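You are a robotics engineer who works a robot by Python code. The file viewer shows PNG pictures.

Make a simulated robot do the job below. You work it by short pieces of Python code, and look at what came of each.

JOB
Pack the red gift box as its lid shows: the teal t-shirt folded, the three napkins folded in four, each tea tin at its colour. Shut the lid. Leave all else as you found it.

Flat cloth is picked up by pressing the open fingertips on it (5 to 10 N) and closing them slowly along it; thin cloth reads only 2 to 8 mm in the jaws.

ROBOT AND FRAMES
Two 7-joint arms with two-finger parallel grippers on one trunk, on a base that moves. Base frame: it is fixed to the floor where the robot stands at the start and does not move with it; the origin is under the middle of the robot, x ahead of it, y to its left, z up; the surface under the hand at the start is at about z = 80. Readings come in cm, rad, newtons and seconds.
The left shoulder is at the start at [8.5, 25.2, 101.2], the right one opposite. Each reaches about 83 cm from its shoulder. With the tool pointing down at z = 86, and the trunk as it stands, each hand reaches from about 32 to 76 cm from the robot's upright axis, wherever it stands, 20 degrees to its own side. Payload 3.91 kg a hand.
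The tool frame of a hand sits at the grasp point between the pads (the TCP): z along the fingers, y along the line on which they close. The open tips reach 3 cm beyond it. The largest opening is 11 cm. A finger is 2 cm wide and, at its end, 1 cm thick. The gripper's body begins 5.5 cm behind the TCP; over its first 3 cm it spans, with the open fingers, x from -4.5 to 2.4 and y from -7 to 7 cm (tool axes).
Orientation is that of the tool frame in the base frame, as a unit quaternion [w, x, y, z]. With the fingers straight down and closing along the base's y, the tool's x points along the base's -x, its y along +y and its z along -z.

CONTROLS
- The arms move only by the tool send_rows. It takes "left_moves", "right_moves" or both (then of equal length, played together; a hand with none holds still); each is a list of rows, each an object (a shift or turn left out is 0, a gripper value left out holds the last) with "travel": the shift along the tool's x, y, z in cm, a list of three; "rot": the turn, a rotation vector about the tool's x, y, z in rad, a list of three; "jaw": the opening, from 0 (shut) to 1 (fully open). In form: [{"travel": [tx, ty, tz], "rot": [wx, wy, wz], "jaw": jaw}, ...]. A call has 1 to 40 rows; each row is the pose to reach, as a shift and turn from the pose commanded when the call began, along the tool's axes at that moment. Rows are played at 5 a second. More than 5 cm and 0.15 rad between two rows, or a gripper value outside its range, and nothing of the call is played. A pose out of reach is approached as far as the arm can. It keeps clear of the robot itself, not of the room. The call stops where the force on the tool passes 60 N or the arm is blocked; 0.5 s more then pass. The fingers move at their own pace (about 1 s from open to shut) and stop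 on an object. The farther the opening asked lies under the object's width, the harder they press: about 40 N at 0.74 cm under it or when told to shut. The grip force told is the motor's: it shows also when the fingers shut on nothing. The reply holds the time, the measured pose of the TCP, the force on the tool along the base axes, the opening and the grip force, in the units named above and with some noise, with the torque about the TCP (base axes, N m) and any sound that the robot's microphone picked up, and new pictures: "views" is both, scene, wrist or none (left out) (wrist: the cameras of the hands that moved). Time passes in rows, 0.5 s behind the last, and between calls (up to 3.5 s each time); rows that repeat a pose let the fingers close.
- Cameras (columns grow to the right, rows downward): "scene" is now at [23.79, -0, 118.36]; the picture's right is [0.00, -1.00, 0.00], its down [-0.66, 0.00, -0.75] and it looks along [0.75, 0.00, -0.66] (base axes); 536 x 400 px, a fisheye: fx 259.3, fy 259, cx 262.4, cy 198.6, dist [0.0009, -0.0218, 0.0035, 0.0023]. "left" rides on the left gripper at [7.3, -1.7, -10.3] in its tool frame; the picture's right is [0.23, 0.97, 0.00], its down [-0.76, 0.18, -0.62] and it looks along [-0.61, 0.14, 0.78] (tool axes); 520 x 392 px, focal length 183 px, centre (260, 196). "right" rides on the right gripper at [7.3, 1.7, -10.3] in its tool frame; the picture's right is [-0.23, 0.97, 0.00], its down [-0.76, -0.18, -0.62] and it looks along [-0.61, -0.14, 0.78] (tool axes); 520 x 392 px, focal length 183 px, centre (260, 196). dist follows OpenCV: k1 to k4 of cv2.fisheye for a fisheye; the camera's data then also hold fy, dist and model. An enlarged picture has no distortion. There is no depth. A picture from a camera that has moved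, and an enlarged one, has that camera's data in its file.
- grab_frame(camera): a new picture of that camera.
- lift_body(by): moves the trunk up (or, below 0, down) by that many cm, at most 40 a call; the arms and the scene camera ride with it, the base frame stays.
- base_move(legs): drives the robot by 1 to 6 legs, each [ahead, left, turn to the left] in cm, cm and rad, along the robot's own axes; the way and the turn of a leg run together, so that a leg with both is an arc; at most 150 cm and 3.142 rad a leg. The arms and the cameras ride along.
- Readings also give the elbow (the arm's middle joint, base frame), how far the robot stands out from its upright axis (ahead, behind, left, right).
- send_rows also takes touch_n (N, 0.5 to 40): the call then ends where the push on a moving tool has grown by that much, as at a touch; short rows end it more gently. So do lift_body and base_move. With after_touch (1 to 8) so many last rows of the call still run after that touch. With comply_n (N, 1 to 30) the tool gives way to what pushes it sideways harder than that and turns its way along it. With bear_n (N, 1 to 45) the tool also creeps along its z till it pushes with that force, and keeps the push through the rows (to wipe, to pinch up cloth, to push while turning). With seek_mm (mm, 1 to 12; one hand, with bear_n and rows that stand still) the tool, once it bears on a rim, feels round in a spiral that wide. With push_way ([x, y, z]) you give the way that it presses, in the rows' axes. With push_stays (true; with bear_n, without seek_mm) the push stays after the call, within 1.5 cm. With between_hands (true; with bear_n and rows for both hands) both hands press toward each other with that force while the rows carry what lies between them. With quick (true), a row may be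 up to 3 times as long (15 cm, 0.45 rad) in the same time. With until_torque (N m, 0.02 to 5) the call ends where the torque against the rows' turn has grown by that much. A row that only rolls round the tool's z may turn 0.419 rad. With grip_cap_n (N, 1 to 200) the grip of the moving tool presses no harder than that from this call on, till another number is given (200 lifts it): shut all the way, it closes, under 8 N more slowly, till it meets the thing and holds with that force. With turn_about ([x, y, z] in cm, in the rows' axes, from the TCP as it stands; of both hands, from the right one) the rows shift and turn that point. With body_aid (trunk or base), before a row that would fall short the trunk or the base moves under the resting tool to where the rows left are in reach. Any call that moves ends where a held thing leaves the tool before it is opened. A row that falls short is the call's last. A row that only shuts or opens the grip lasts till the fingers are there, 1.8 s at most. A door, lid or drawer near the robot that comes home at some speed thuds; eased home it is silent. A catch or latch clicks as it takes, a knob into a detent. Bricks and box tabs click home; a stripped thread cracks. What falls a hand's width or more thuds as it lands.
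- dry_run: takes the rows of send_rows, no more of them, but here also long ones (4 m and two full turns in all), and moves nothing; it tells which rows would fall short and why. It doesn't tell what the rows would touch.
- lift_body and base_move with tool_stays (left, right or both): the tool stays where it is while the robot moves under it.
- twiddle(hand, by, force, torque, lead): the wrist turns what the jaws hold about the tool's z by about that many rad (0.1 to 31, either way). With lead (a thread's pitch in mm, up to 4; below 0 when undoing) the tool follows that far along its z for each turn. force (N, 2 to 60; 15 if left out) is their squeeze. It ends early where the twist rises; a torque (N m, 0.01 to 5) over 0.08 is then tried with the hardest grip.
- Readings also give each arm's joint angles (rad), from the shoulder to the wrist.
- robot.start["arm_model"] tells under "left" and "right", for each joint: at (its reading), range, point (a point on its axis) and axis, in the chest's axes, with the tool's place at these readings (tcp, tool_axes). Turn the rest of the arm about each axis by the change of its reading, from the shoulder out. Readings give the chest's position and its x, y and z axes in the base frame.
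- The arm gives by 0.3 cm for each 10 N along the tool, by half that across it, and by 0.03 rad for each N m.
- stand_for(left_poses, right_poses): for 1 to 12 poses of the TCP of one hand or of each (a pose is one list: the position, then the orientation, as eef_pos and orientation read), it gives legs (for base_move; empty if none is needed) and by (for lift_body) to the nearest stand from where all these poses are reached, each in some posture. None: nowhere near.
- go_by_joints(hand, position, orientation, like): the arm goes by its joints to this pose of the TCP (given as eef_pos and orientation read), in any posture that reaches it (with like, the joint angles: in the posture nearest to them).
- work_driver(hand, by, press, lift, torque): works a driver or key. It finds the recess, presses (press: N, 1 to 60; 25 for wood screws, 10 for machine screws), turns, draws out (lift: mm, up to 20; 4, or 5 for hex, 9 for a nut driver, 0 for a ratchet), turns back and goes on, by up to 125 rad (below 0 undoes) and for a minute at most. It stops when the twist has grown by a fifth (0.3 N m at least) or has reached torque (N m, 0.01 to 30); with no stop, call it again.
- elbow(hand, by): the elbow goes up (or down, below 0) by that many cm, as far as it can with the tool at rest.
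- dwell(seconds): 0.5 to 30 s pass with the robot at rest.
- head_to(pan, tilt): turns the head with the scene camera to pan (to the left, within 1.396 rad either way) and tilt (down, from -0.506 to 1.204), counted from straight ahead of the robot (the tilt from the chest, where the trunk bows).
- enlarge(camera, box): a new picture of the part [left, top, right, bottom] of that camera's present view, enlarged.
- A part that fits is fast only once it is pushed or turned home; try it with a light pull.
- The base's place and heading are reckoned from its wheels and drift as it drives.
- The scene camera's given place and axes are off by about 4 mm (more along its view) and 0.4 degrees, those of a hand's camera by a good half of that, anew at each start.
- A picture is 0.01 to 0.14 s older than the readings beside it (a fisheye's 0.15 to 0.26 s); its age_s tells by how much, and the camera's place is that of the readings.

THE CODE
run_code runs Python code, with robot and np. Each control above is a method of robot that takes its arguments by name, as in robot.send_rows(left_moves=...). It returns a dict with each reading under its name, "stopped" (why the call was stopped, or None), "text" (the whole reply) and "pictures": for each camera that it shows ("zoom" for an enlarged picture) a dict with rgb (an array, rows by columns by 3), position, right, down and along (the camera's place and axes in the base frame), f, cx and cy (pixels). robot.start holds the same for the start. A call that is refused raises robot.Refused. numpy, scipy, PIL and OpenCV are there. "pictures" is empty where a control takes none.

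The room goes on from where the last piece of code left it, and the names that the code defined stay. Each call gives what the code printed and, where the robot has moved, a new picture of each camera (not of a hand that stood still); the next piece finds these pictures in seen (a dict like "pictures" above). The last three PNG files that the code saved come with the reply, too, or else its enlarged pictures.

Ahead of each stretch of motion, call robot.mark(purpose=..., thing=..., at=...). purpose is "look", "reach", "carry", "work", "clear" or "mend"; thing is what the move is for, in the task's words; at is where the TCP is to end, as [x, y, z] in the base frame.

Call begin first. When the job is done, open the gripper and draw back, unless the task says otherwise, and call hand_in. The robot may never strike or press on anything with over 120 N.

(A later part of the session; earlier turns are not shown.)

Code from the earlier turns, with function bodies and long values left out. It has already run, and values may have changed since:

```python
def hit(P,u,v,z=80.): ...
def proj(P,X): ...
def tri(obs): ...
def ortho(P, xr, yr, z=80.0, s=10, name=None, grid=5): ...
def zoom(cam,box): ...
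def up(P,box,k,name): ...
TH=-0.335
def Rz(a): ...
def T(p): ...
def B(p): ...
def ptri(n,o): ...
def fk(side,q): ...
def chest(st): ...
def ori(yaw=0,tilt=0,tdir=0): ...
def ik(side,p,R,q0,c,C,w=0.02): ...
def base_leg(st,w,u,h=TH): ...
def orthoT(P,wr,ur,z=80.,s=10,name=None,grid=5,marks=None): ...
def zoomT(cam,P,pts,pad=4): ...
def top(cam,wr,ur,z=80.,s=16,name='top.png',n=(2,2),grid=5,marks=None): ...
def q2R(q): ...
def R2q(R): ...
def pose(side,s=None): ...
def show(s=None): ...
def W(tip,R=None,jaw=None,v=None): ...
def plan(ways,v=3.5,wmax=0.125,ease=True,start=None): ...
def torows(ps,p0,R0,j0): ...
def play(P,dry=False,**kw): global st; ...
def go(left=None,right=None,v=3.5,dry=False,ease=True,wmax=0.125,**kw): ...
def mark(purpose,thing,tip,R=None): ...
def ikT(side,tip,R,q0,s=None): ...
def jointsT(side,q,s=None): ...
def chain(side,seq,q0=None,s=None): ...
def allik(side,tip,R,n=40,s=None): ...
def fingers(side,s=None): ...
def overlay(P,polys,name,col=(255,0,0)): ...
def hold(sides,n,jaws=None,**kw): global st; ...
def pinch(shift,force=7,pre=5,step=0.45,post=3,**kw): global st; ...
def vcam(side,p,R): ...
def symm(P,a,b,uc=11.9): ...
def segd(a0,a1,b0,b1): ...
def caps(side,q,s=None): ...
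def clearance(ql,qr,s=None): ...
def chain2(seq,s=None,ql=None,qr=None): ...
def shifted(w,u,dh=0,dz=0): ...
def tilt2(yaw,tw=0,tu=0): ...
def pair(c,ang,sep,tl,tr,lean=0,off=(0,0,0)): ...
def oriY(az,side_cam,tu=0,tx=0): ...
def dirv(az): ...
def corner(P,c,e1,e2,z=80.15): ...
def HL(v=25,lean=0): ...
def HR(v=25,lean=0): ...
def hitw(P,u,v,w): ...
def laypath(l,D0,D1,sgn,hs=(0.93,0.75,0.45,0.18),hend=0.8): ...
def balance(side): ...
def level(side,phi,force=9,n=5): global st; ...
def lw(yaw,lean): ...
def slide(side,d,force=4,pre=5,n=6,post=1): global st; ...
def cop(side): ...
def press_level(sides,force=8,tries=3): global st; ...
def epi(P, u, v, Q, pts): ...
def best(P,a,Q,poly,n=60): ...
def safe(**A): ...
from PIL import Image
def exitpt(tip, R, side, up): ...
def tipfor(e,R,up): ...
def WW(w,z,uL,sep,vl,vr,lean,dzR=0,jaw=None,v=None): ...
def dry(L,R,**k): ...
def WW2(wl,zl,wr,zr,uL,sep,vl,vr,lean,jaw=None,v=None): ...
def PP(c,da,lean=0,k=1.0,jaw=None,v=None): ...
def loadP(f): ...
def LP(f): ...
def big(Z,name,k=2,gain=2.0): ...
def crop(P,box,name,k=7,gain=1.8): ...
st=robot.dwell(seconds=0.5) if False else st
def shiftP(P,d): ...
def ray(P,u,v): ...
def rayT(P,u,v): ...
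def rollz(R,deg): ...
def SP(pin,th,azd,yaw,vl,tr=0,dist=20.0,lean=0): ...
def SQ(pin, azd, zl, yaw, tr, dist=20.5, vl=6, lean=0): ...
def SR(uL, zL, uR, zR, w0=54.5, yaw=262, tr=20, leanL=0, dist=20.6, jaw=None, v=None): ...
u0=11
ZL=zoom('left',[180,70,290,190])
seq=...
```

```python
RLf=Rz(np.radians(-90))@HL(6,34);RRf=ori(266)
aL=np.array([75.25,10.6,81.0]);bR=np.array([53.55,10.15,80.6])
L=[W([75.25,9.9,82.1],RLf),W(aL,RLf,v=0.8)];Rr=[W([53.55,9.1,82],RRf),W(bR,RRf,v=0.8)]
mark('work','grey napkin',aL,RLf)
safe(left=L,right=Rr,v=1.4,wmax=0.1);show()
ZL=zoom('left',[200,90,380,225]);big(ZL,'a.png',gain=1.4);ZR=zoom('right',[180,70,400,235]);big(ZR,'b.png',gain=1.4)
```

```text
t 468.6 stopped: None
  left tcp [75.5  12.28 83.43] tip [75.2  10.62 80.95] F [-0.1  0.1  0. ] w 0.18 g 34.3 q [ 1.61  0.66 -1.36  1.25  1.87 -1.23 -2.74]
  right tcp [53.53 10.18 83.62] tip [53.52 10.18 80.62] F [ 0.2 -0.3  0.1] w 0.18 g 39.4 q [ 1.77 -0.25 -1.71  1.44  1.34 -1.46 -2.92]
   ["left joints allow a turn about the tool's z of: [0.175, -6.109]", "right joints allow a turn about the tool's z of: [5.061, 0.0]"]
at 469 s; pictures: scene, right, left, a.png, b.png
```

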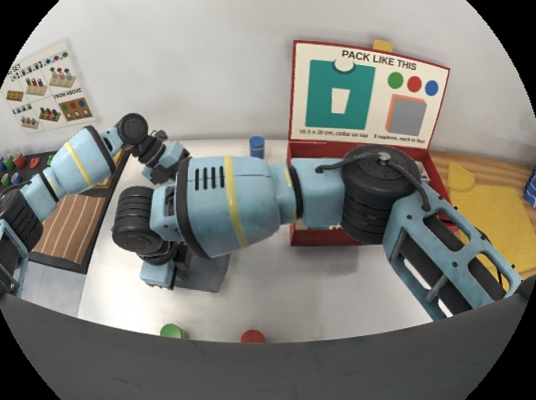

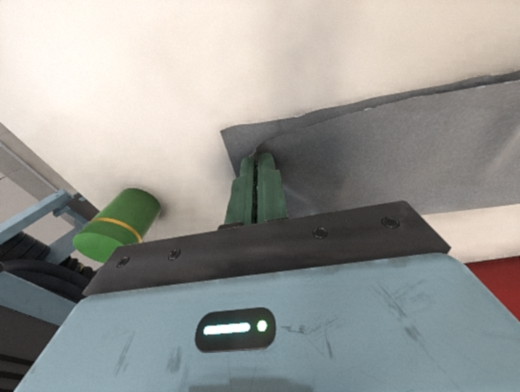

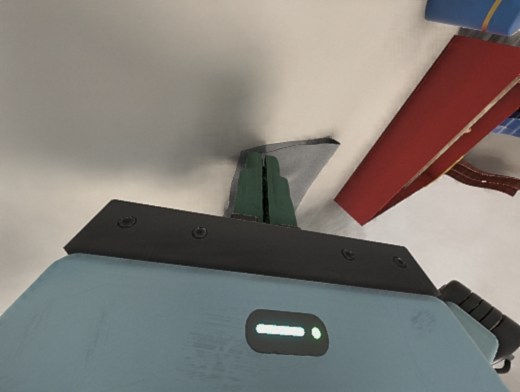

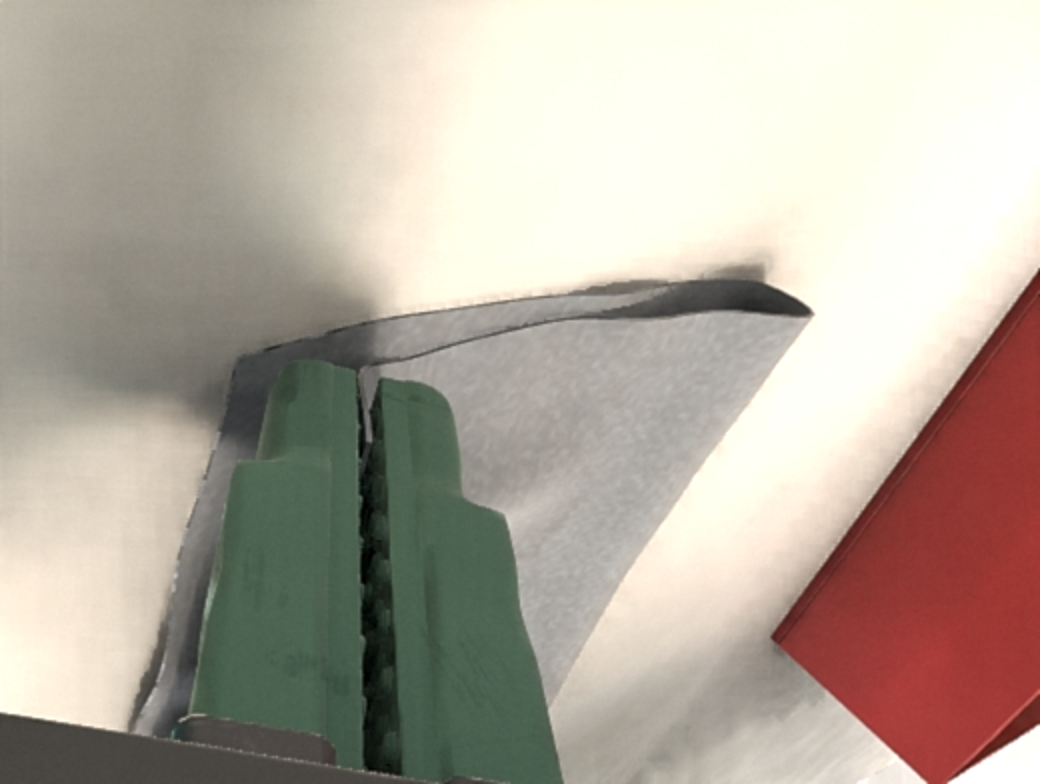

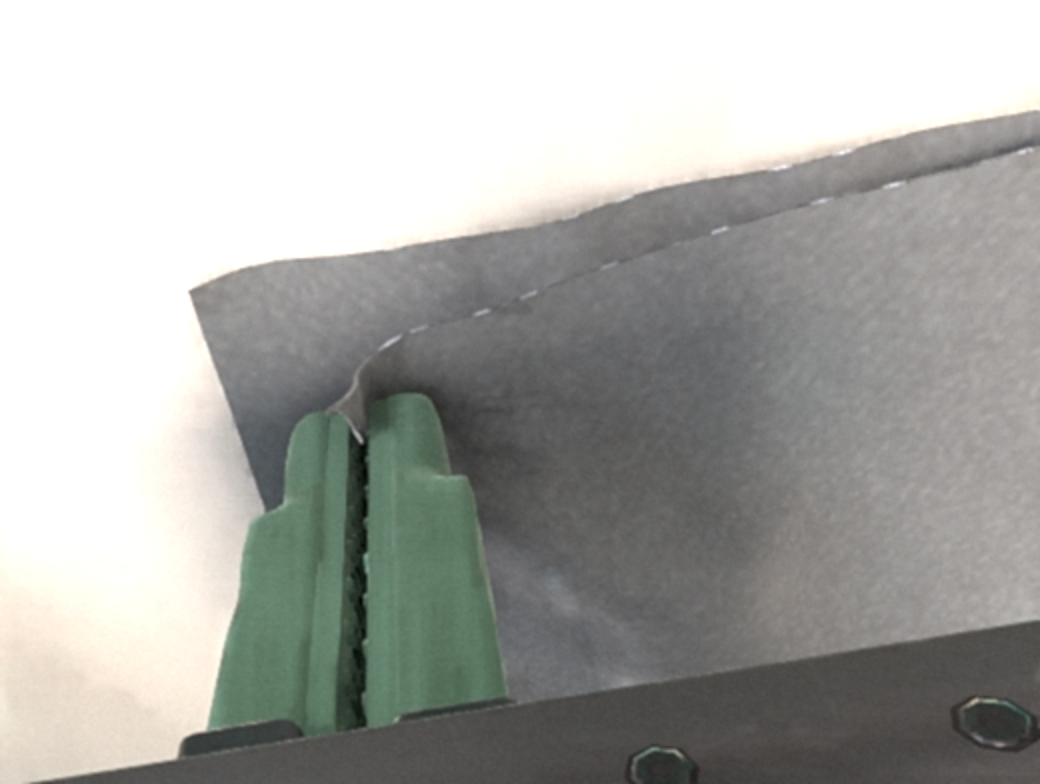

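```python
L=[W(aL+[0,0,0.15],RLf,0.8,v=0.15),W(aL+[0,0.15,0.45],RLf,1.6,v=0.2),W(aL+[0.2,2.0,1.9],RLf,1.6),W([75.5,15,86],Rz(np.radians(-80))@HL(8,20),2.5),W([74,18,88],Rz(np.radians(-40))@HL(15,8),3.5),W([67,17,88],HL(20),4.8)]
Rr=[W(bR+[0,0,0.02],RRf,1.0,v=0.15),W(bR+[0,0,0.1],RRf,2.2,v=0.2),W(bR+[0,0,2.2],RRf,2.4),W([54,6,87],ori(238),3),W([56,1,88],ori(165),4),W([62,-1,88],HR(0),4.6)]
mark('clear','grey napkin',Rr[-1]['tip'],Rr[-1]['R'])
safe(left=L,right=Rr,v=2.0,wmax=0.135);show()
PsL=top('left',(48,80),(-4,18),z=80.3,s=24,grid=2,name='a.png')
PsR=top('right',(48,80),(-4,18),z=80.3,s=24,grid=2,name='b.png')
Ps=top('scene',(48,80),(-4,18),z=80.3,s=24,grid=2,name='c.png')
Image.fromarray(np.hstack([np.array(Image.open(f)) for f in('a.png','b.png','c.png')])).save('top.png')
```

```text
t 475.1 stopped: None
  left tcp [67.08 18.1  90.87] tip [67.06 17.05 88.06] F [-0.1  0.5 -0.1] w 4.79 g 0.1 q [ 1.83  1.   -1.51  1.84  1.7  -1.25 -0.8 ]
  right tcp [62.03 -1.02 90.98] tip [62.03 -1.02 87.98] F [ 0.2 -0.5 -0.7] w 4.54 g 0.0 q [ 1.74  0.09 -1.4   1.63  1.3  -1.72 -0.06]
   ["left joints allow a turn about the tool's z of: [2.094, -3.84]", "right joints allow a turn about the tool's z of: [3.142, -2.967]"]
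at 475 s; pictures: scene, right, left, b.png, c.png, top.png
```

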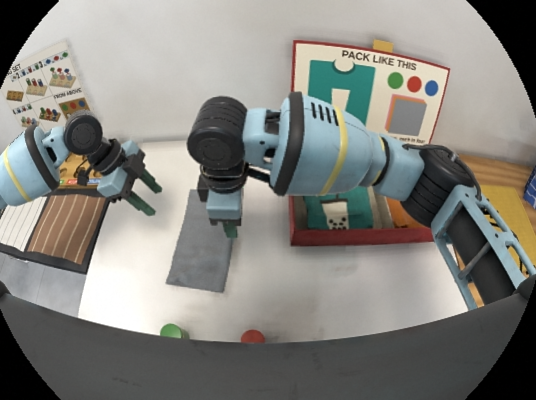

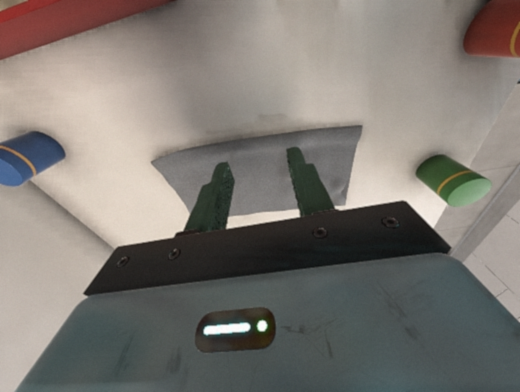

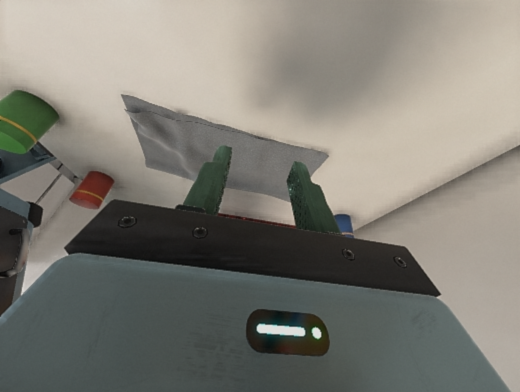

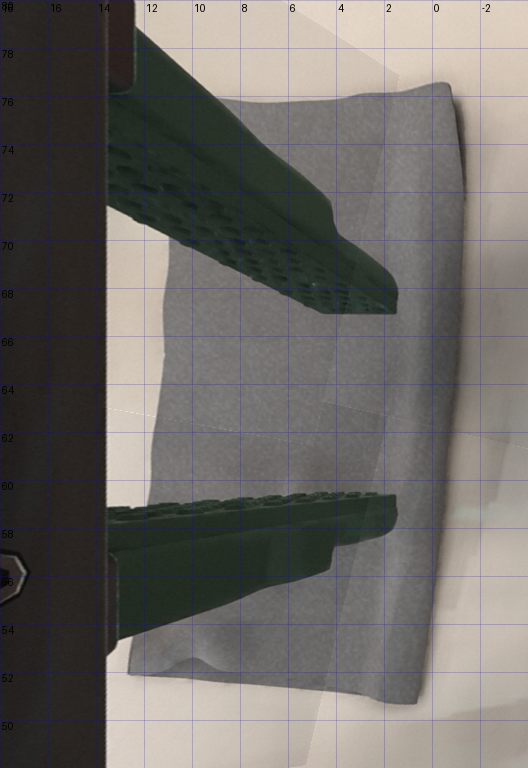

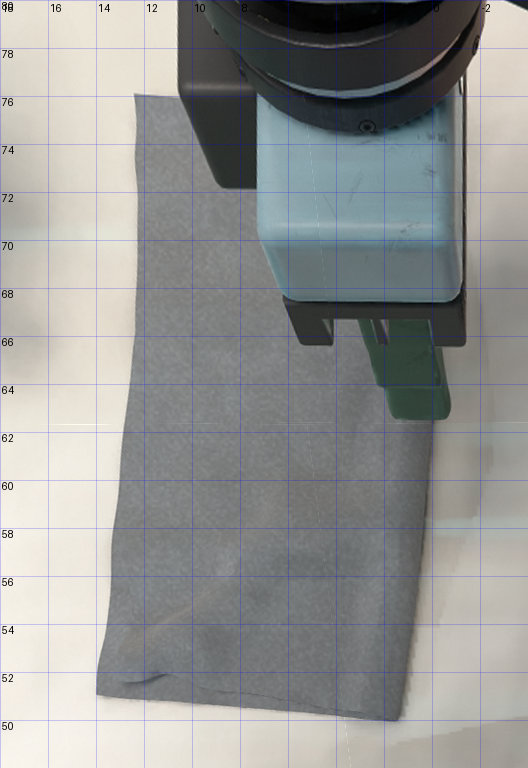

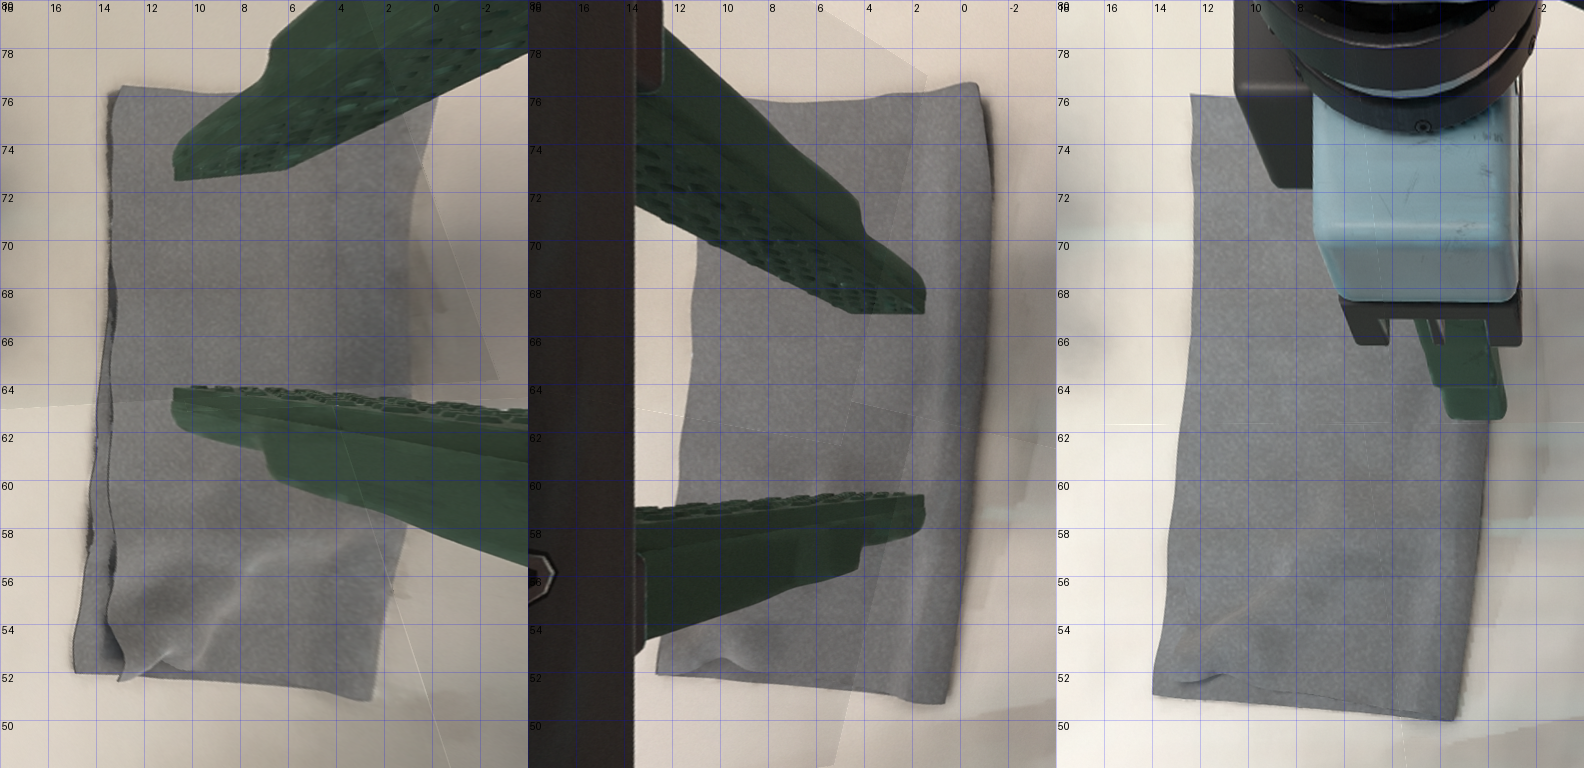

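```python
Mg=Rz(np.radians(-3.5));RL0=Mg@HL(20);RR0=Mg@HR(0)
tR=np.array([63.7,1.0,80.9]);tL=np.array([64.15,11.0,83.2])
mark('reach','grey napkin',[63.7,1.0,80.1],RR0)
if safe(left=[W([64.8,13,85],RL0,4.8),W(tL,RL0,4.8)],right=[W([63.4,0.7,84],RR0,4.6),W(tR,RR0,4.6,v=1.0)],v=2.0):
    mark('work','grey napkin',[63.7,1.0,80.1],RR0)
    press_level(['right'],force=9);show()
    y,f=cop('right');print(y,f)
    if abs(y)<0.65*2.8:
        pinch({'right':[0,0,0]},force=9,pre=1,step=0.45,post=3);show()
PsL=top('left',(48,80),(-4,18),z=80.3,s=24,grid=2,name='a.png')
ZR=zoom('right',[60,30,460,240])
```

```text
right load 10.8 N at y 1.30 of 2.8 z [-0.01 -0.   -1.  ]
t 478.4 stopped: None
  left tcp [64.18 12.03 85.99] tip [64.12 11.01 83.17] F [-0.2  0.3  0.1] w 4.79 g 0.1 q [ 1.76  0.9  -1.58  1.92  1.56 -1.14 -0.65]
  right tcp [63.66  1.   82.75] tip [63.64  0.99 79.75] F [ 0.1 -2.  10.8] w 4.54 g 0.1 q [ 1.63  0.01 -1.49  1.42  1.18 -1.59 -0.11]
   ["right joints allow a turn about the tool's z of: [3.491, -2.967]"]
1.301989003865988 10.792964019416505
t 483.4 stopped: None
  left tcp [64.18 12.03 86.01] tip [64.12 11.01 83.19] F [-0.2  0.3  0. ] w 4.79 g 0.2 q [ 1.76  0.9  -1.58  1.92  1.56 -1.14 -0.65]
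  right tcp [63.62  1.03 82.76] tip [63.62  1.04 79.76] F [0.2 0.2 7.3] w 0.76 g 35.7 q [ 1.62  0.01 -1.48  1.43  1.17 -1.59 -0.11]
   ["right joints allow a turn about the tool's z of: [3.491, -2.967]"]
at 483 s; pictures: scene, right, left, a.png
```

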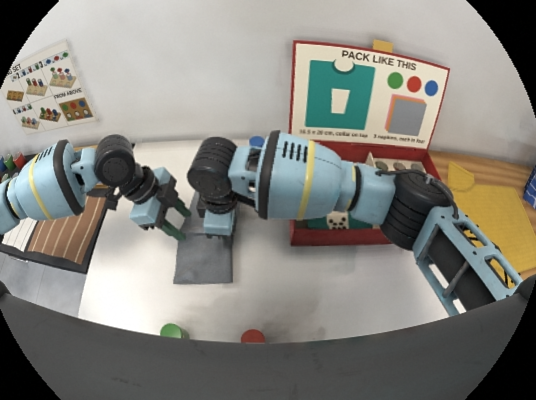

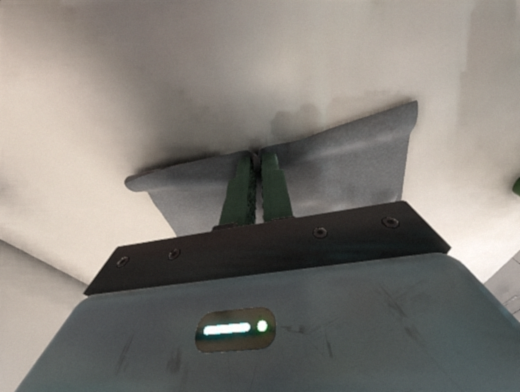

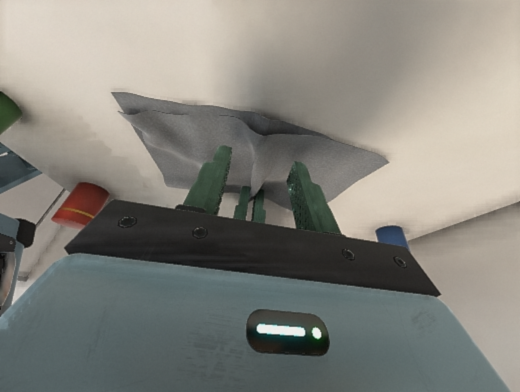

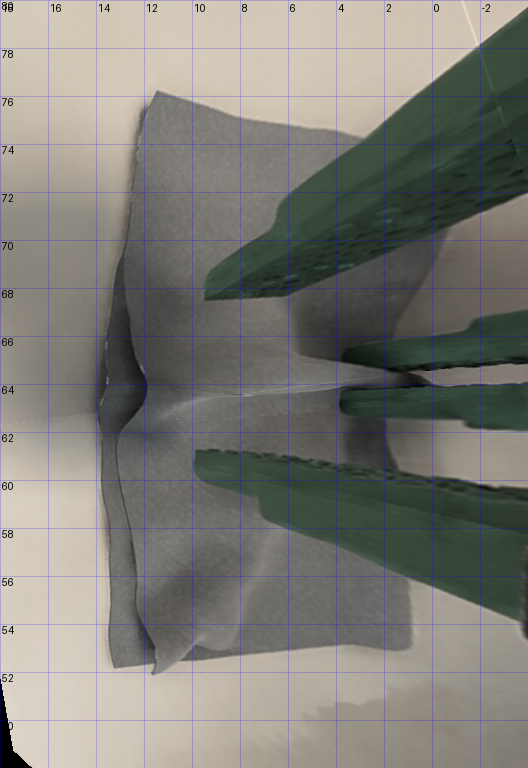

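```python
tL=np.array([64.1,11.15,80.9])
mark('work','grey napkin',[64.1,10.9,80.3],RL0)
safe(left=[W(tL,RL0,4.8)],v=1.0)
press_level(['left'],force=11);show()
y,f=cop('left');print(y,f)
if abs(y)<0.6*2.9:
    pinch({'left':[0,0,0]},force=11,pre=1,step=0.45,post=3);show()
PsL=top('left',(48,80),(-4,18),z=80.3,s=24,grid=2,name='a.png')
ZL=zoom('left',[200,100,330,200]);big(ZL,'b.png',gain=1.4)
```

```text
left load 10.9 N at y -1.11 of 2.9 z [-0.02 -0.34 -0.94]
t 486.1 stopped: None
  left tcp [64.25 11.79 83.11] tip [64.18 10.77 80.29] F [-0.8  2.3 10.8] w 4.79 g 0.5 q [ 1.71  0.87 -1.6   1.88  1.52 -1.1  -0.68]
  right tcp [63.6   1.03 82.76] tip [63.6   1.04 79.76] F [0.6 0.5 8.1] w 0.72 g 35.6 q [ 1.62  0.01 -1.48  1.43  1.17 -1.59 -0.11]
   ["left joints allow a turn about the tool's z of: [2.269, -3.665]"]
-1.107483450570874 10.91120024893667
t 491.4 stopped: None
  left tcp [64.21 11.67 83.1 ] tip [64.17 10.64 80.28] F [ 0.5 -0.8  8.3] w 0.25 g 40.2 q [ 1.7   0.87 -1.6   1.89  1.51 -1.1  -0.68]
  right tcp [63.6   1.03 82.76] tip [63.6   1.04 79.76] F [0.3 1.  8.3] w 0.72 g 35.5 q [ 1.62  0.01 -1.48  1.43  1.17 -1.58 -0.11]
   ["left joints allow a turn about the tool's z of: [2.269, -3.665]"]
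at 491 s; pictures: scene, left, a.png, b.png
```

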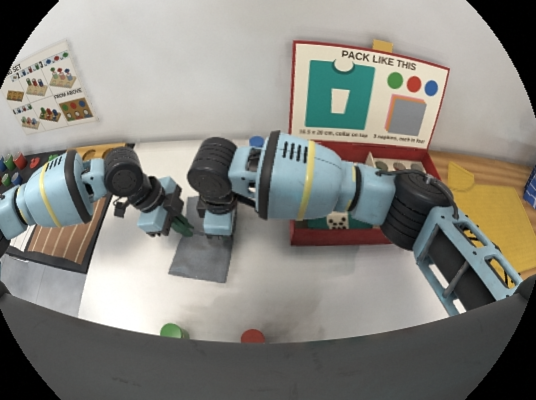

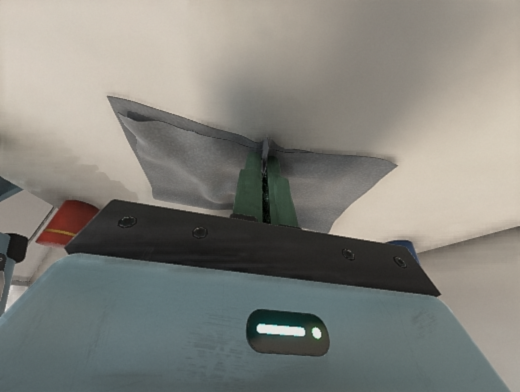

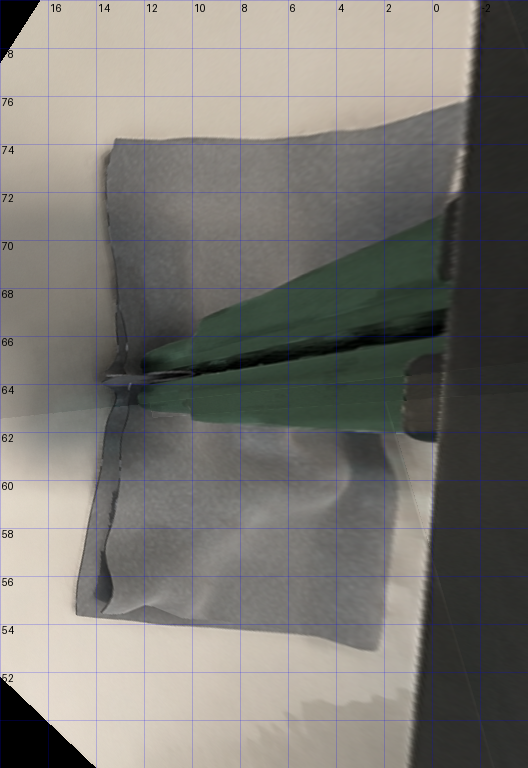

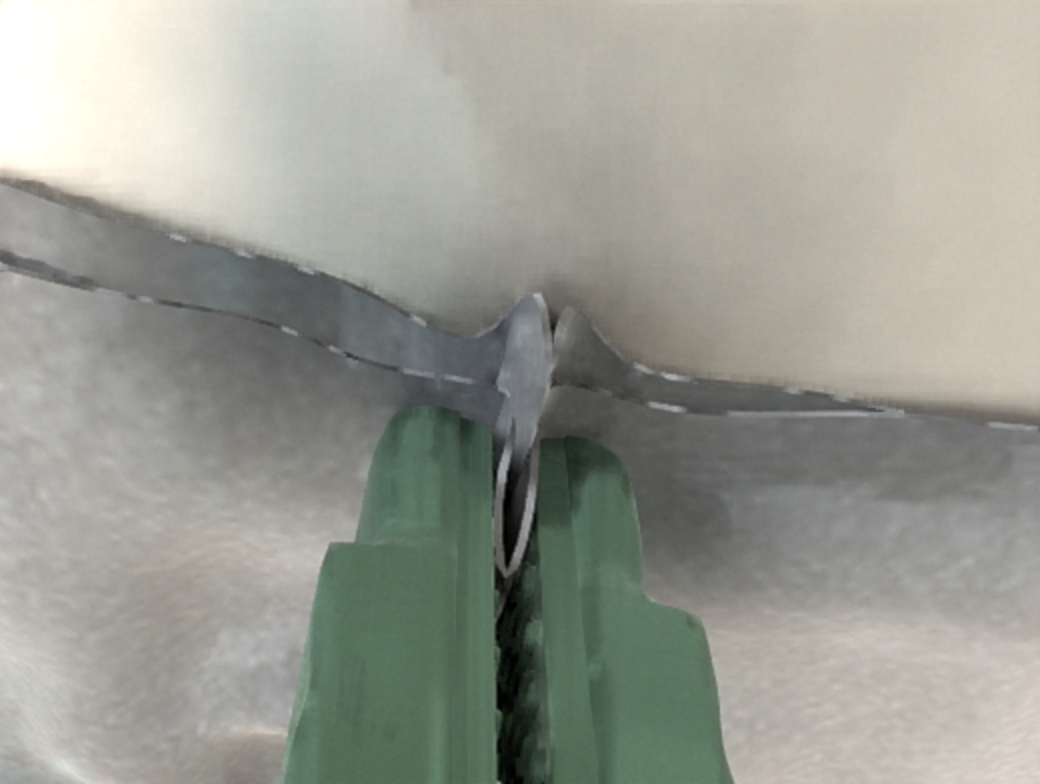

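```python
pl,Rl=pose('left');pr,Rr_=pose('right');tl0=pl+3*Rl[:,2];tr0=pr+3*Rr_[:,2]
OFF=np.array([0.5,1.8,0.15]);c0=(tl0+tr0)/2;d0=tl0-tr0-OFF;print(c0,d0)
seq=[PP(c0+[0,0,2.5],0,v=1.2),PP(c0+[0,0,11.5],0,k=0.98)]
OFF=np.array([0.6,1.3,0.15])
seq+=[PP([62.5,-3,97],8,k=0.97),PP([60.4,-14.2,99.8],17.8,k=0.96)]
mark('carry','grey napkin',seq[-1][1]['tip'],seq[-1][1]['R'])
safe(left=[s[0] for s in seq],right=[s[1] for s in seq],v=2.4,wmax=0.1);show()
ZR=zoom('right',[190,35,330,175]);ZL=zoom('left',[195,45,335,185])
Image.fromarray(np.hstack([np.array(Image.fromarray(Z_['rgb']).resize((520,392))) for Z_ in (ZR,ZL)])).save('two.png')
P=robot.grab_frame(camera='scene')['pictures']['scene'];Z=zoomT('scene',P,[[60,-4,103],[60,-24,86]],pad=10);big(Z,'a.png',gain=1.4)
```

```text
[63.88  5.84 80.02] [0.06 7.79 0.37]
t 495.5 stopped: None
  left tcp [ 59.48  -8.98 102.24] tip [59.73 -9.96 99.41] F [-0.3  0.5  0.1] w 0.25 g 40.5 q [ 2.09  0.36 -1.48  1.98  1.57 -1.33  0.31]
  right tcp [ 61.29 -18.33 102.26] tip [ 61.29 -18.34  99.26] F [ 0.2 -0.3 -0.5] w 0.25 g 16.6 q [ 2.    0.6  -1.34  2.02  1.65 -1.78 -0.38]
   ["left joints allow a turn about the tool's z of: [3.316, -2.618]", "right joints allow a turn about the tool's z of: [3.316, -2.618]"]
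at 496 s; pictures: scene, right, left, two.png, a.png
```

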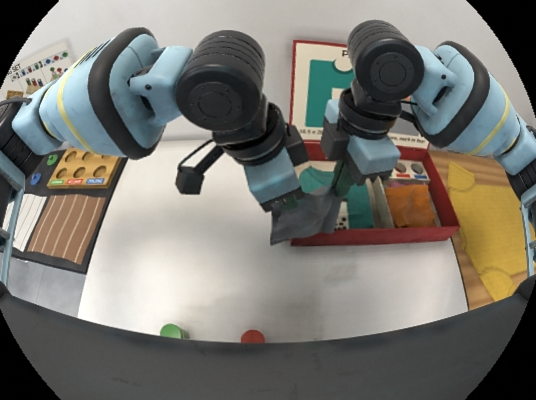

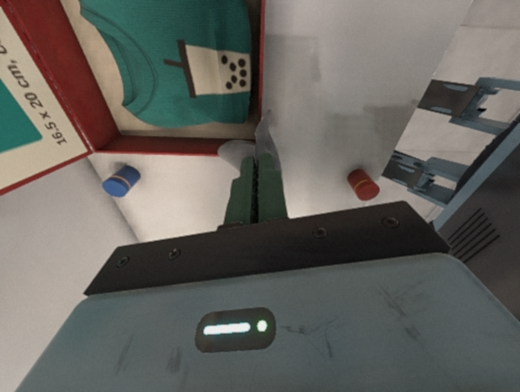

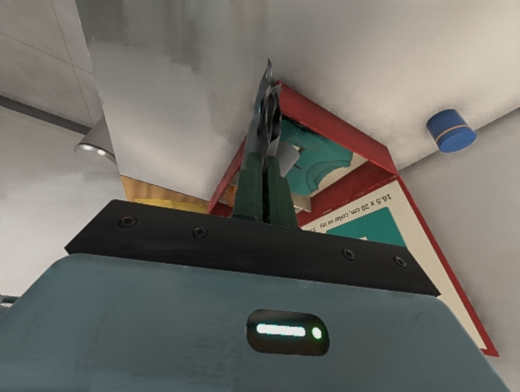

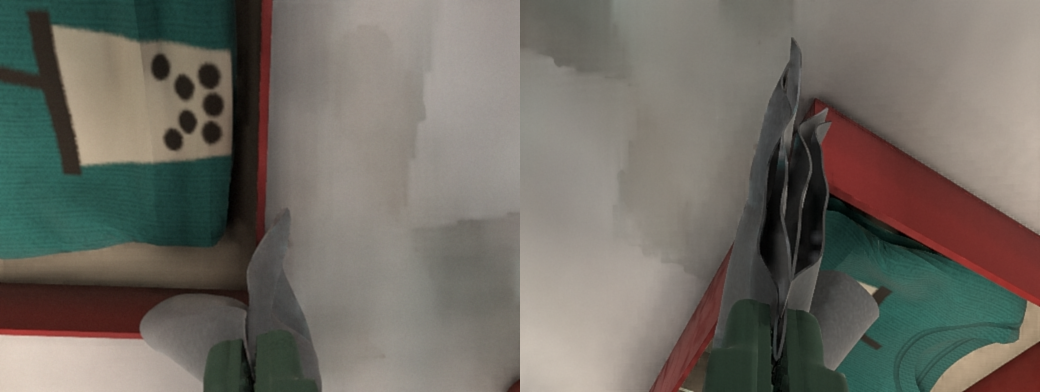

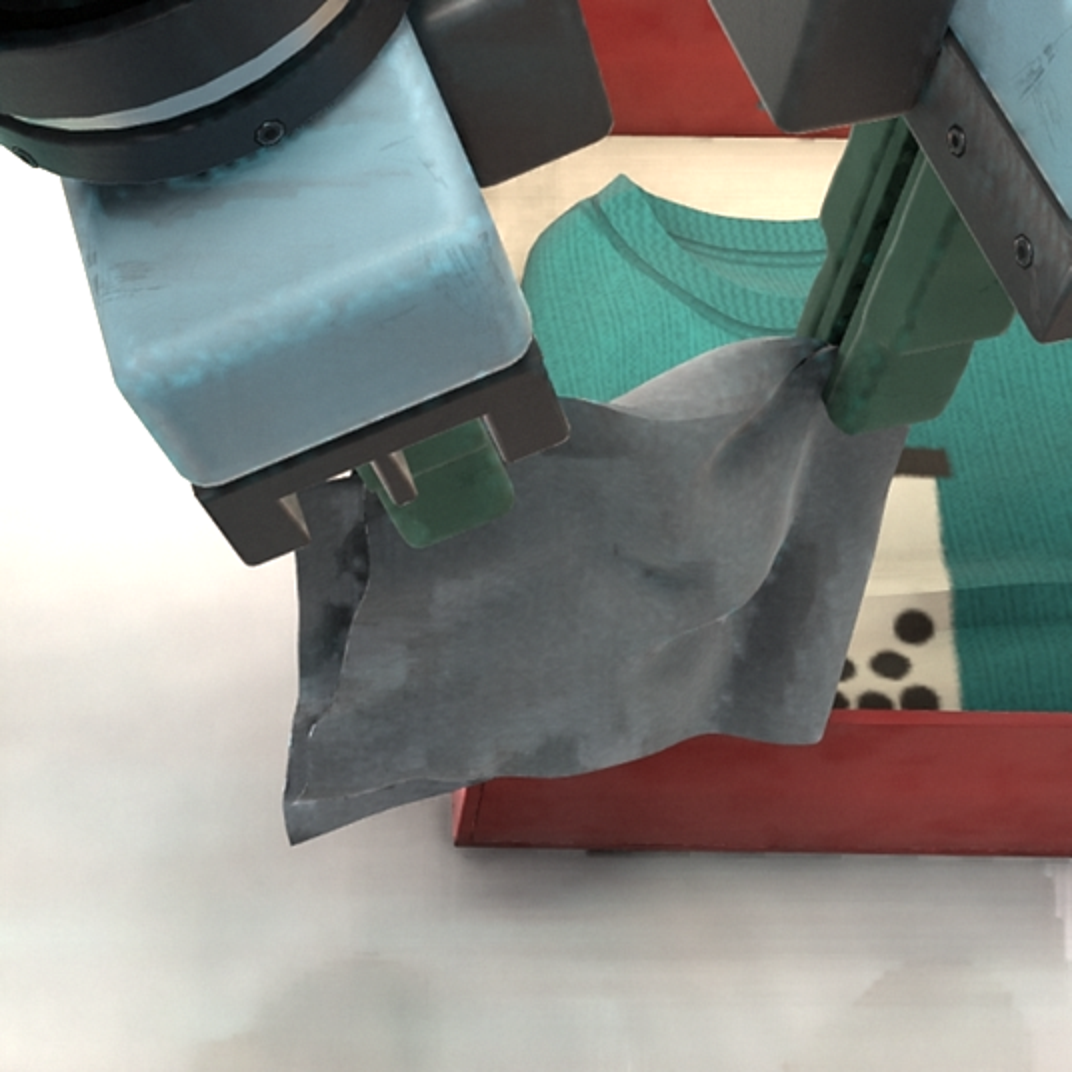

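```python
mark('carry','grey napkin',[57,-49,99.3],RR0)
leg=base_leg(st,18,-26,TH-0.25);print(leg)
st=robot.base_move(legs=[leg]);show();print(st['robot x, y, heading'],T([*st['robot x, y, heading'][:2],0]))
PsL=top('left',(56,90),(-58,-30),z=82,s=20,grid=2,name='topL.png')
PsR=top('right',(56,90),(-58,-30),z=82,s=20,grid=2,name='topR.png')
orthoT(PsL,(56,90),(-58,-30),87,20,'a.png',2,None);orthoT(PsR,(56,90),(-58,-30),87,20,'b.png',2,None)
Image.fromarray(np.hstack([np.array(Image.open(f)) for f in('topL.png','topR.png')])).save('c.png')
Image.fromarray(np.hstack([np.array(Image.open(f)) for f in('a.png','b.png')])).save('z.png')
```

```text
[1.4277117444771914, -19.55564419593883, -0.25699999999999995]
t 498.5 stopped: None
  left tcp [ 56.64 -38.81 102.24] tip [ 56.61 -39.81  99.41] F [-0.   0.1 -0.3] w 0.25 g 40.3 q [ 2.09  0.36 -1.48  1.98  1.58 -1.33  0.31]
  right tcp [ 55.93 -48.24 102.23] tip [ 55.92 -48.25  99.23] F [ 0.  -0.4 -0.5] w 0.25 g 16.8 q [ 2.    0.59 -1.34  2.02  1.65 -1.78 -0.39]
[8.75, -29.94, -0.597] [ 18.11 -25.4    0.  ]
at 499 s; pictures: scene, right, left, b.png, c.png, z.png
```

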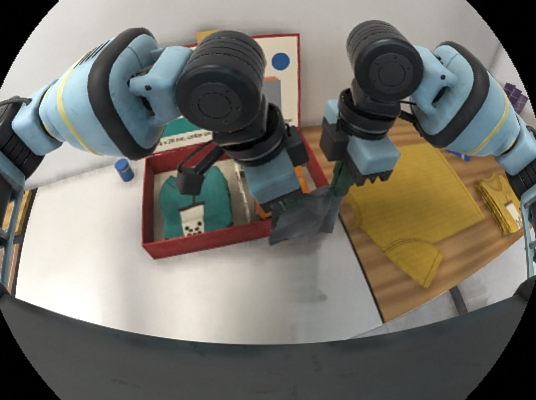

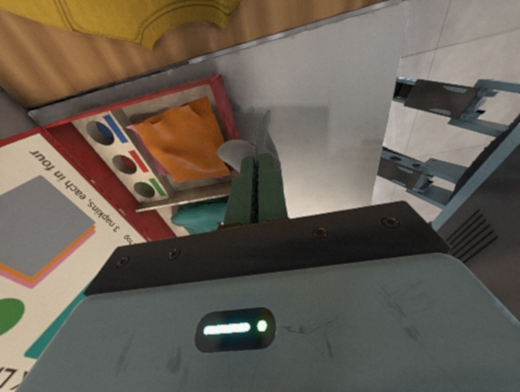

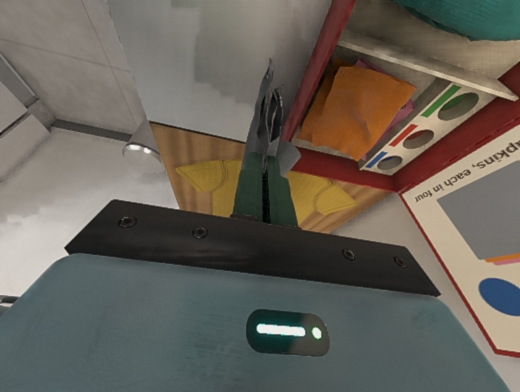

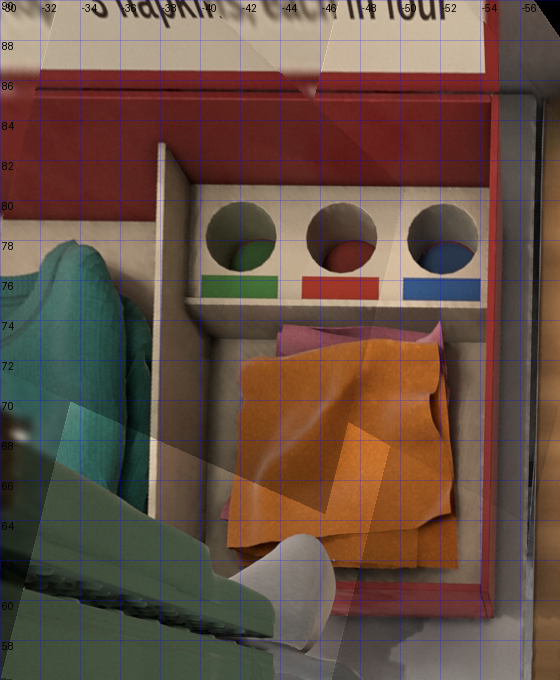

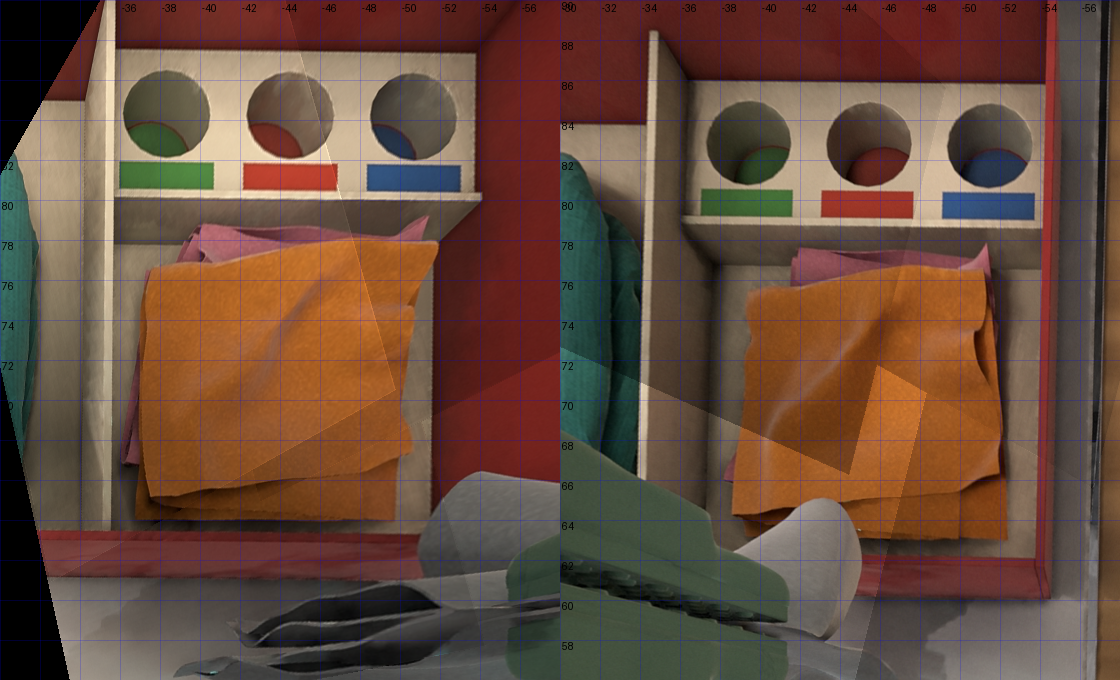

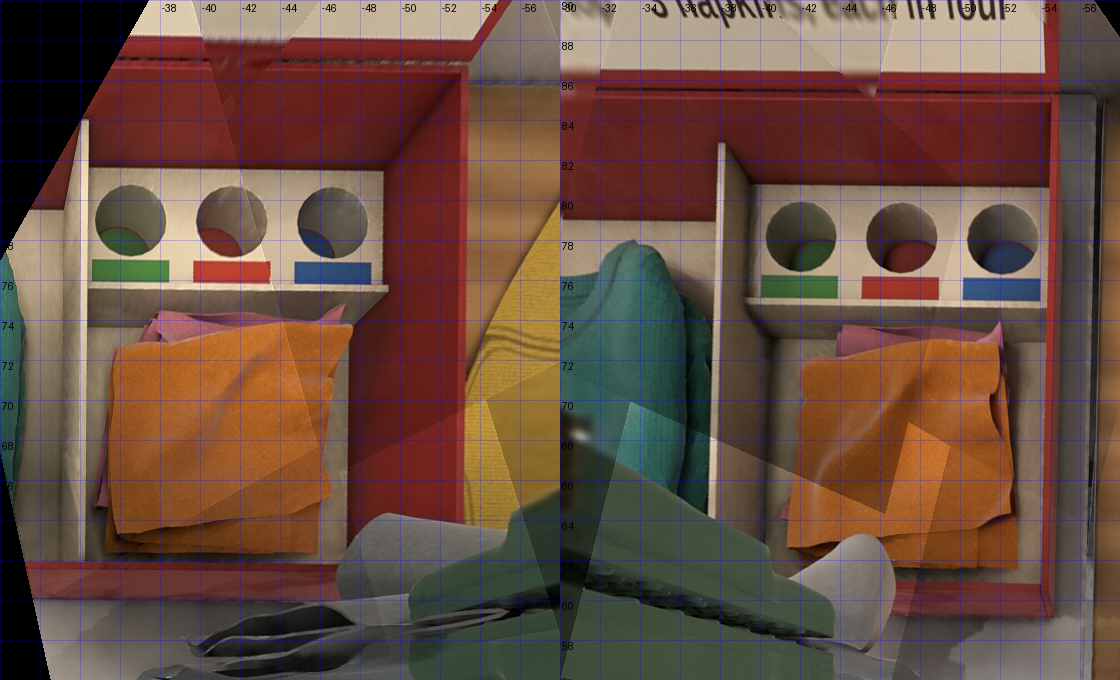

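```python
OFF=np.array([1.1,1.4,0.15]);uc=-44.9
path=[(65,99,5,None),(76,97,14,None),(79.8,93.6,18,1.6),(78.6,92.3,20,1.4),(76,91.3,20,None),(72.5,89.3,20,None),(69,86.9,17,None),(67,85.2,13,None)]
seq=[PP([w,uc,z],3.5,ln,0.95,v=v_) for w,z,ln,v_ in path]
mark('carry','grey napkin',[65.3,-49.3,83.2],seq[-1][1]['R'])
safe(left=[s[0] for s in seq],right=[s[1] for s in seq],v=2.2,wmax=0.1);show()
ZL=zoom('left',[170,40,430,240]);ZR=zoom('right',[90,40,350,240])
Image.fromarray(np.hstack([Z_['rgb'] for Z_ in (ZL,ZR)])).resize((1560,588)).save('two.png')
```

```text
t 503.5 stopped: None
  left tcp [ 66.71 -39.48  88.16] tip [ 67.33 -40.52  85.41] F [-0.1  0.5 -0.1] w 0.25 g 39.6 q [ 1.88  0.36 -1.67  1.77  1.13 -1.13  0.15]
  right tcp [ 66.   -49.32  87.9 ] tip [ 66.67 -49.32  84.97] F [ 0.1 -0.3 -0.5] w 0.25 g 16.2 q [ 1.78  0.54 -1.51  1.77  1.17 -1.43 -0.58]
   ["left joints allow a turn about the tool's z of: [3.316, -3.665]", "right joints allow a turn about the tool's z of: [4.014, -2.443]"]
at 504 s; pictures: scene, right, left, two.png
```

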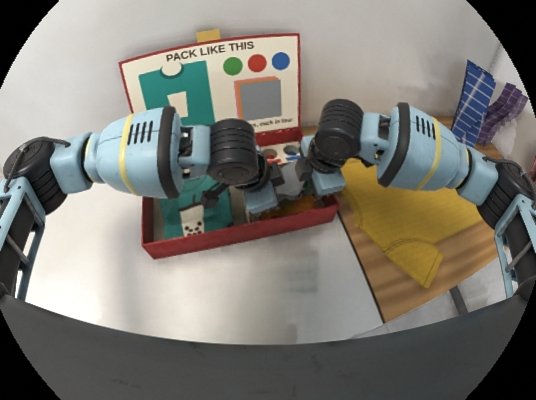

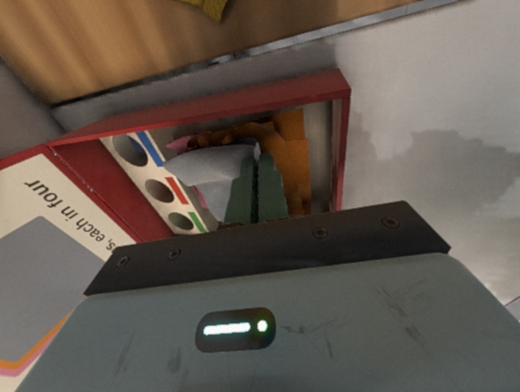

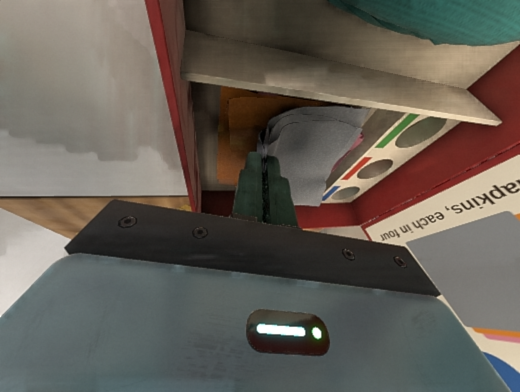

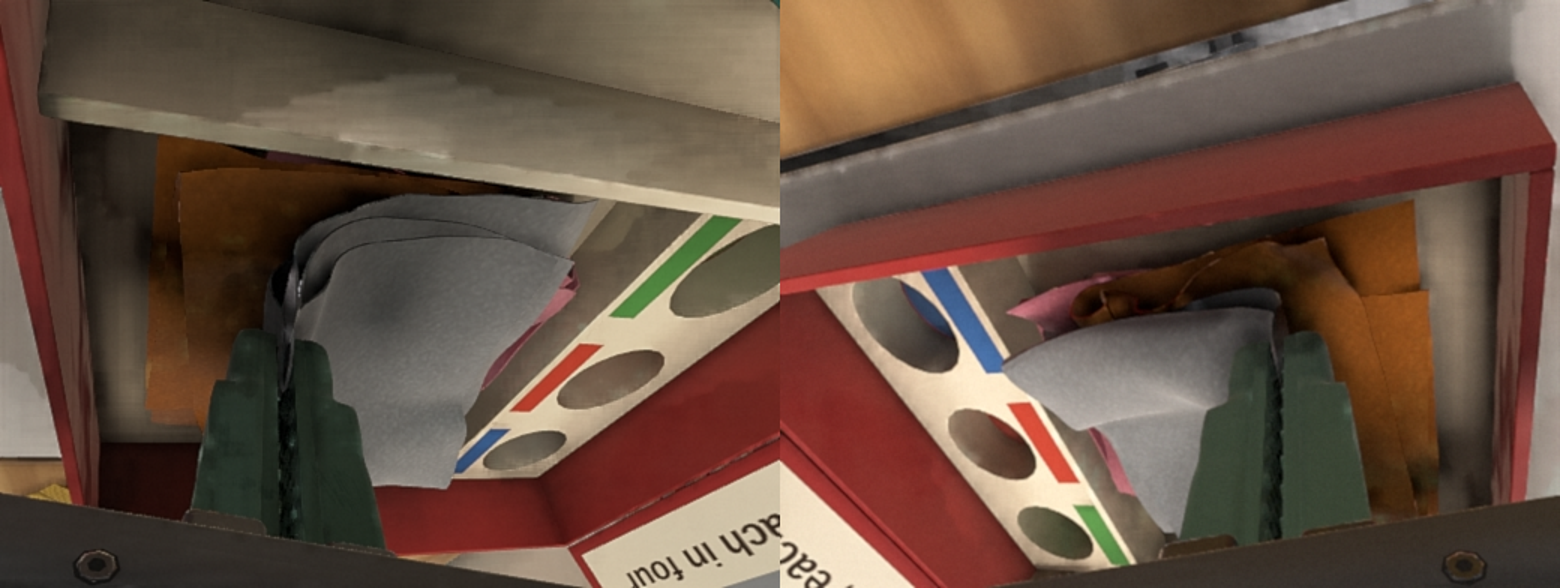

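```python
seq=[PP([65.9,uc,83.6],3.5,10,0.95),PP([65.5,uc,82.7],3.5,9,0.95,v=0.6)]
safe(left=[s[0] for s in seq],right=[s[1] for s in seq],v=1.0,touch_n=4);show()
seq=[PP([65.5,uc,82.75],3.5,9,0.95,jaw=0.9,v=0.02),PP([65.5,uc,82.85],3.5,9,0.95,jaw=1.8,v=0.05),PP([64.9,uc,83.7],3.5,6,0.95,jaw=1.8,v=0.7),PP([64.2,uc,85.0],3.5,2,0.95,jaw=1.6,v=0.9),PP([65,uc,91],3.5,0,1.1,jaw=1.6)]
mark('clear','grey napkin',seq[-1][1]['tip'],seq[-1][1]['R'])
safe(left=[s[0] for s in seq],right=[s[1] for s in seq],v=2.0);show()
ZL=zoom('left',[190,40,410,215]);ZR=zoom('right',[110,60,330,235])
Image.fromarray(np.hstack([Z_['rgb'] for Z_ in (ZL,ZR)])).resize((1560,588)).save('two.png')
```

```text
t 505.3 stopped: None
  left tcp [ 65.39 -39.43  85.73] tip [ 65.85 -40.44  82.94] F [0.1 0.4 0.1] w 0.25 g 40.3 q [ 1.83  0.35 -1.68  1.75  1.14 -1.11  0.15]
  right tcp [ 64.72 -49.23  85.48] tip [ 65.21 -49.25  82.52] F [ 0.2 -0.5 -0.3] w 0.25 g 16.7 q [ 1.74  0.53 -1.53  1.76  1.18 -1.43 -0.59]
   ["left joints allow a turn about the tool's z of: [3.316, -3.665]", "right joints allow a turn about the tool's z of: [4.014, -2.443]"]
t 508.9 stopped: None
  left tcp [ 65.36 -38.86  94.08] tip [ 65.36 -39.9   91.26] F [ 0.1  0.8 -0.1] w 1.48 g 0.1 q [ 1.93  0.39 -1.55  1.74  1.48 -1.22  0.04]
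  right tcp [ 64.7  -49.93  93.71] tip [ 64.69 -49.92  90.71] F [ 0.1 -0.3 -0.7] w 1.51 g 0.1 q [ 1.88  0.5  -1.44  1.67  1.46 -1.64 -0.67]
   ["left joints allow a turn about the tool's z of: [2.967, -2.967]", "right joints allow a turn about the tool's z of: [3.665, -2.269]"]
at 509 s; pictures: scene, right, left, two.png
```

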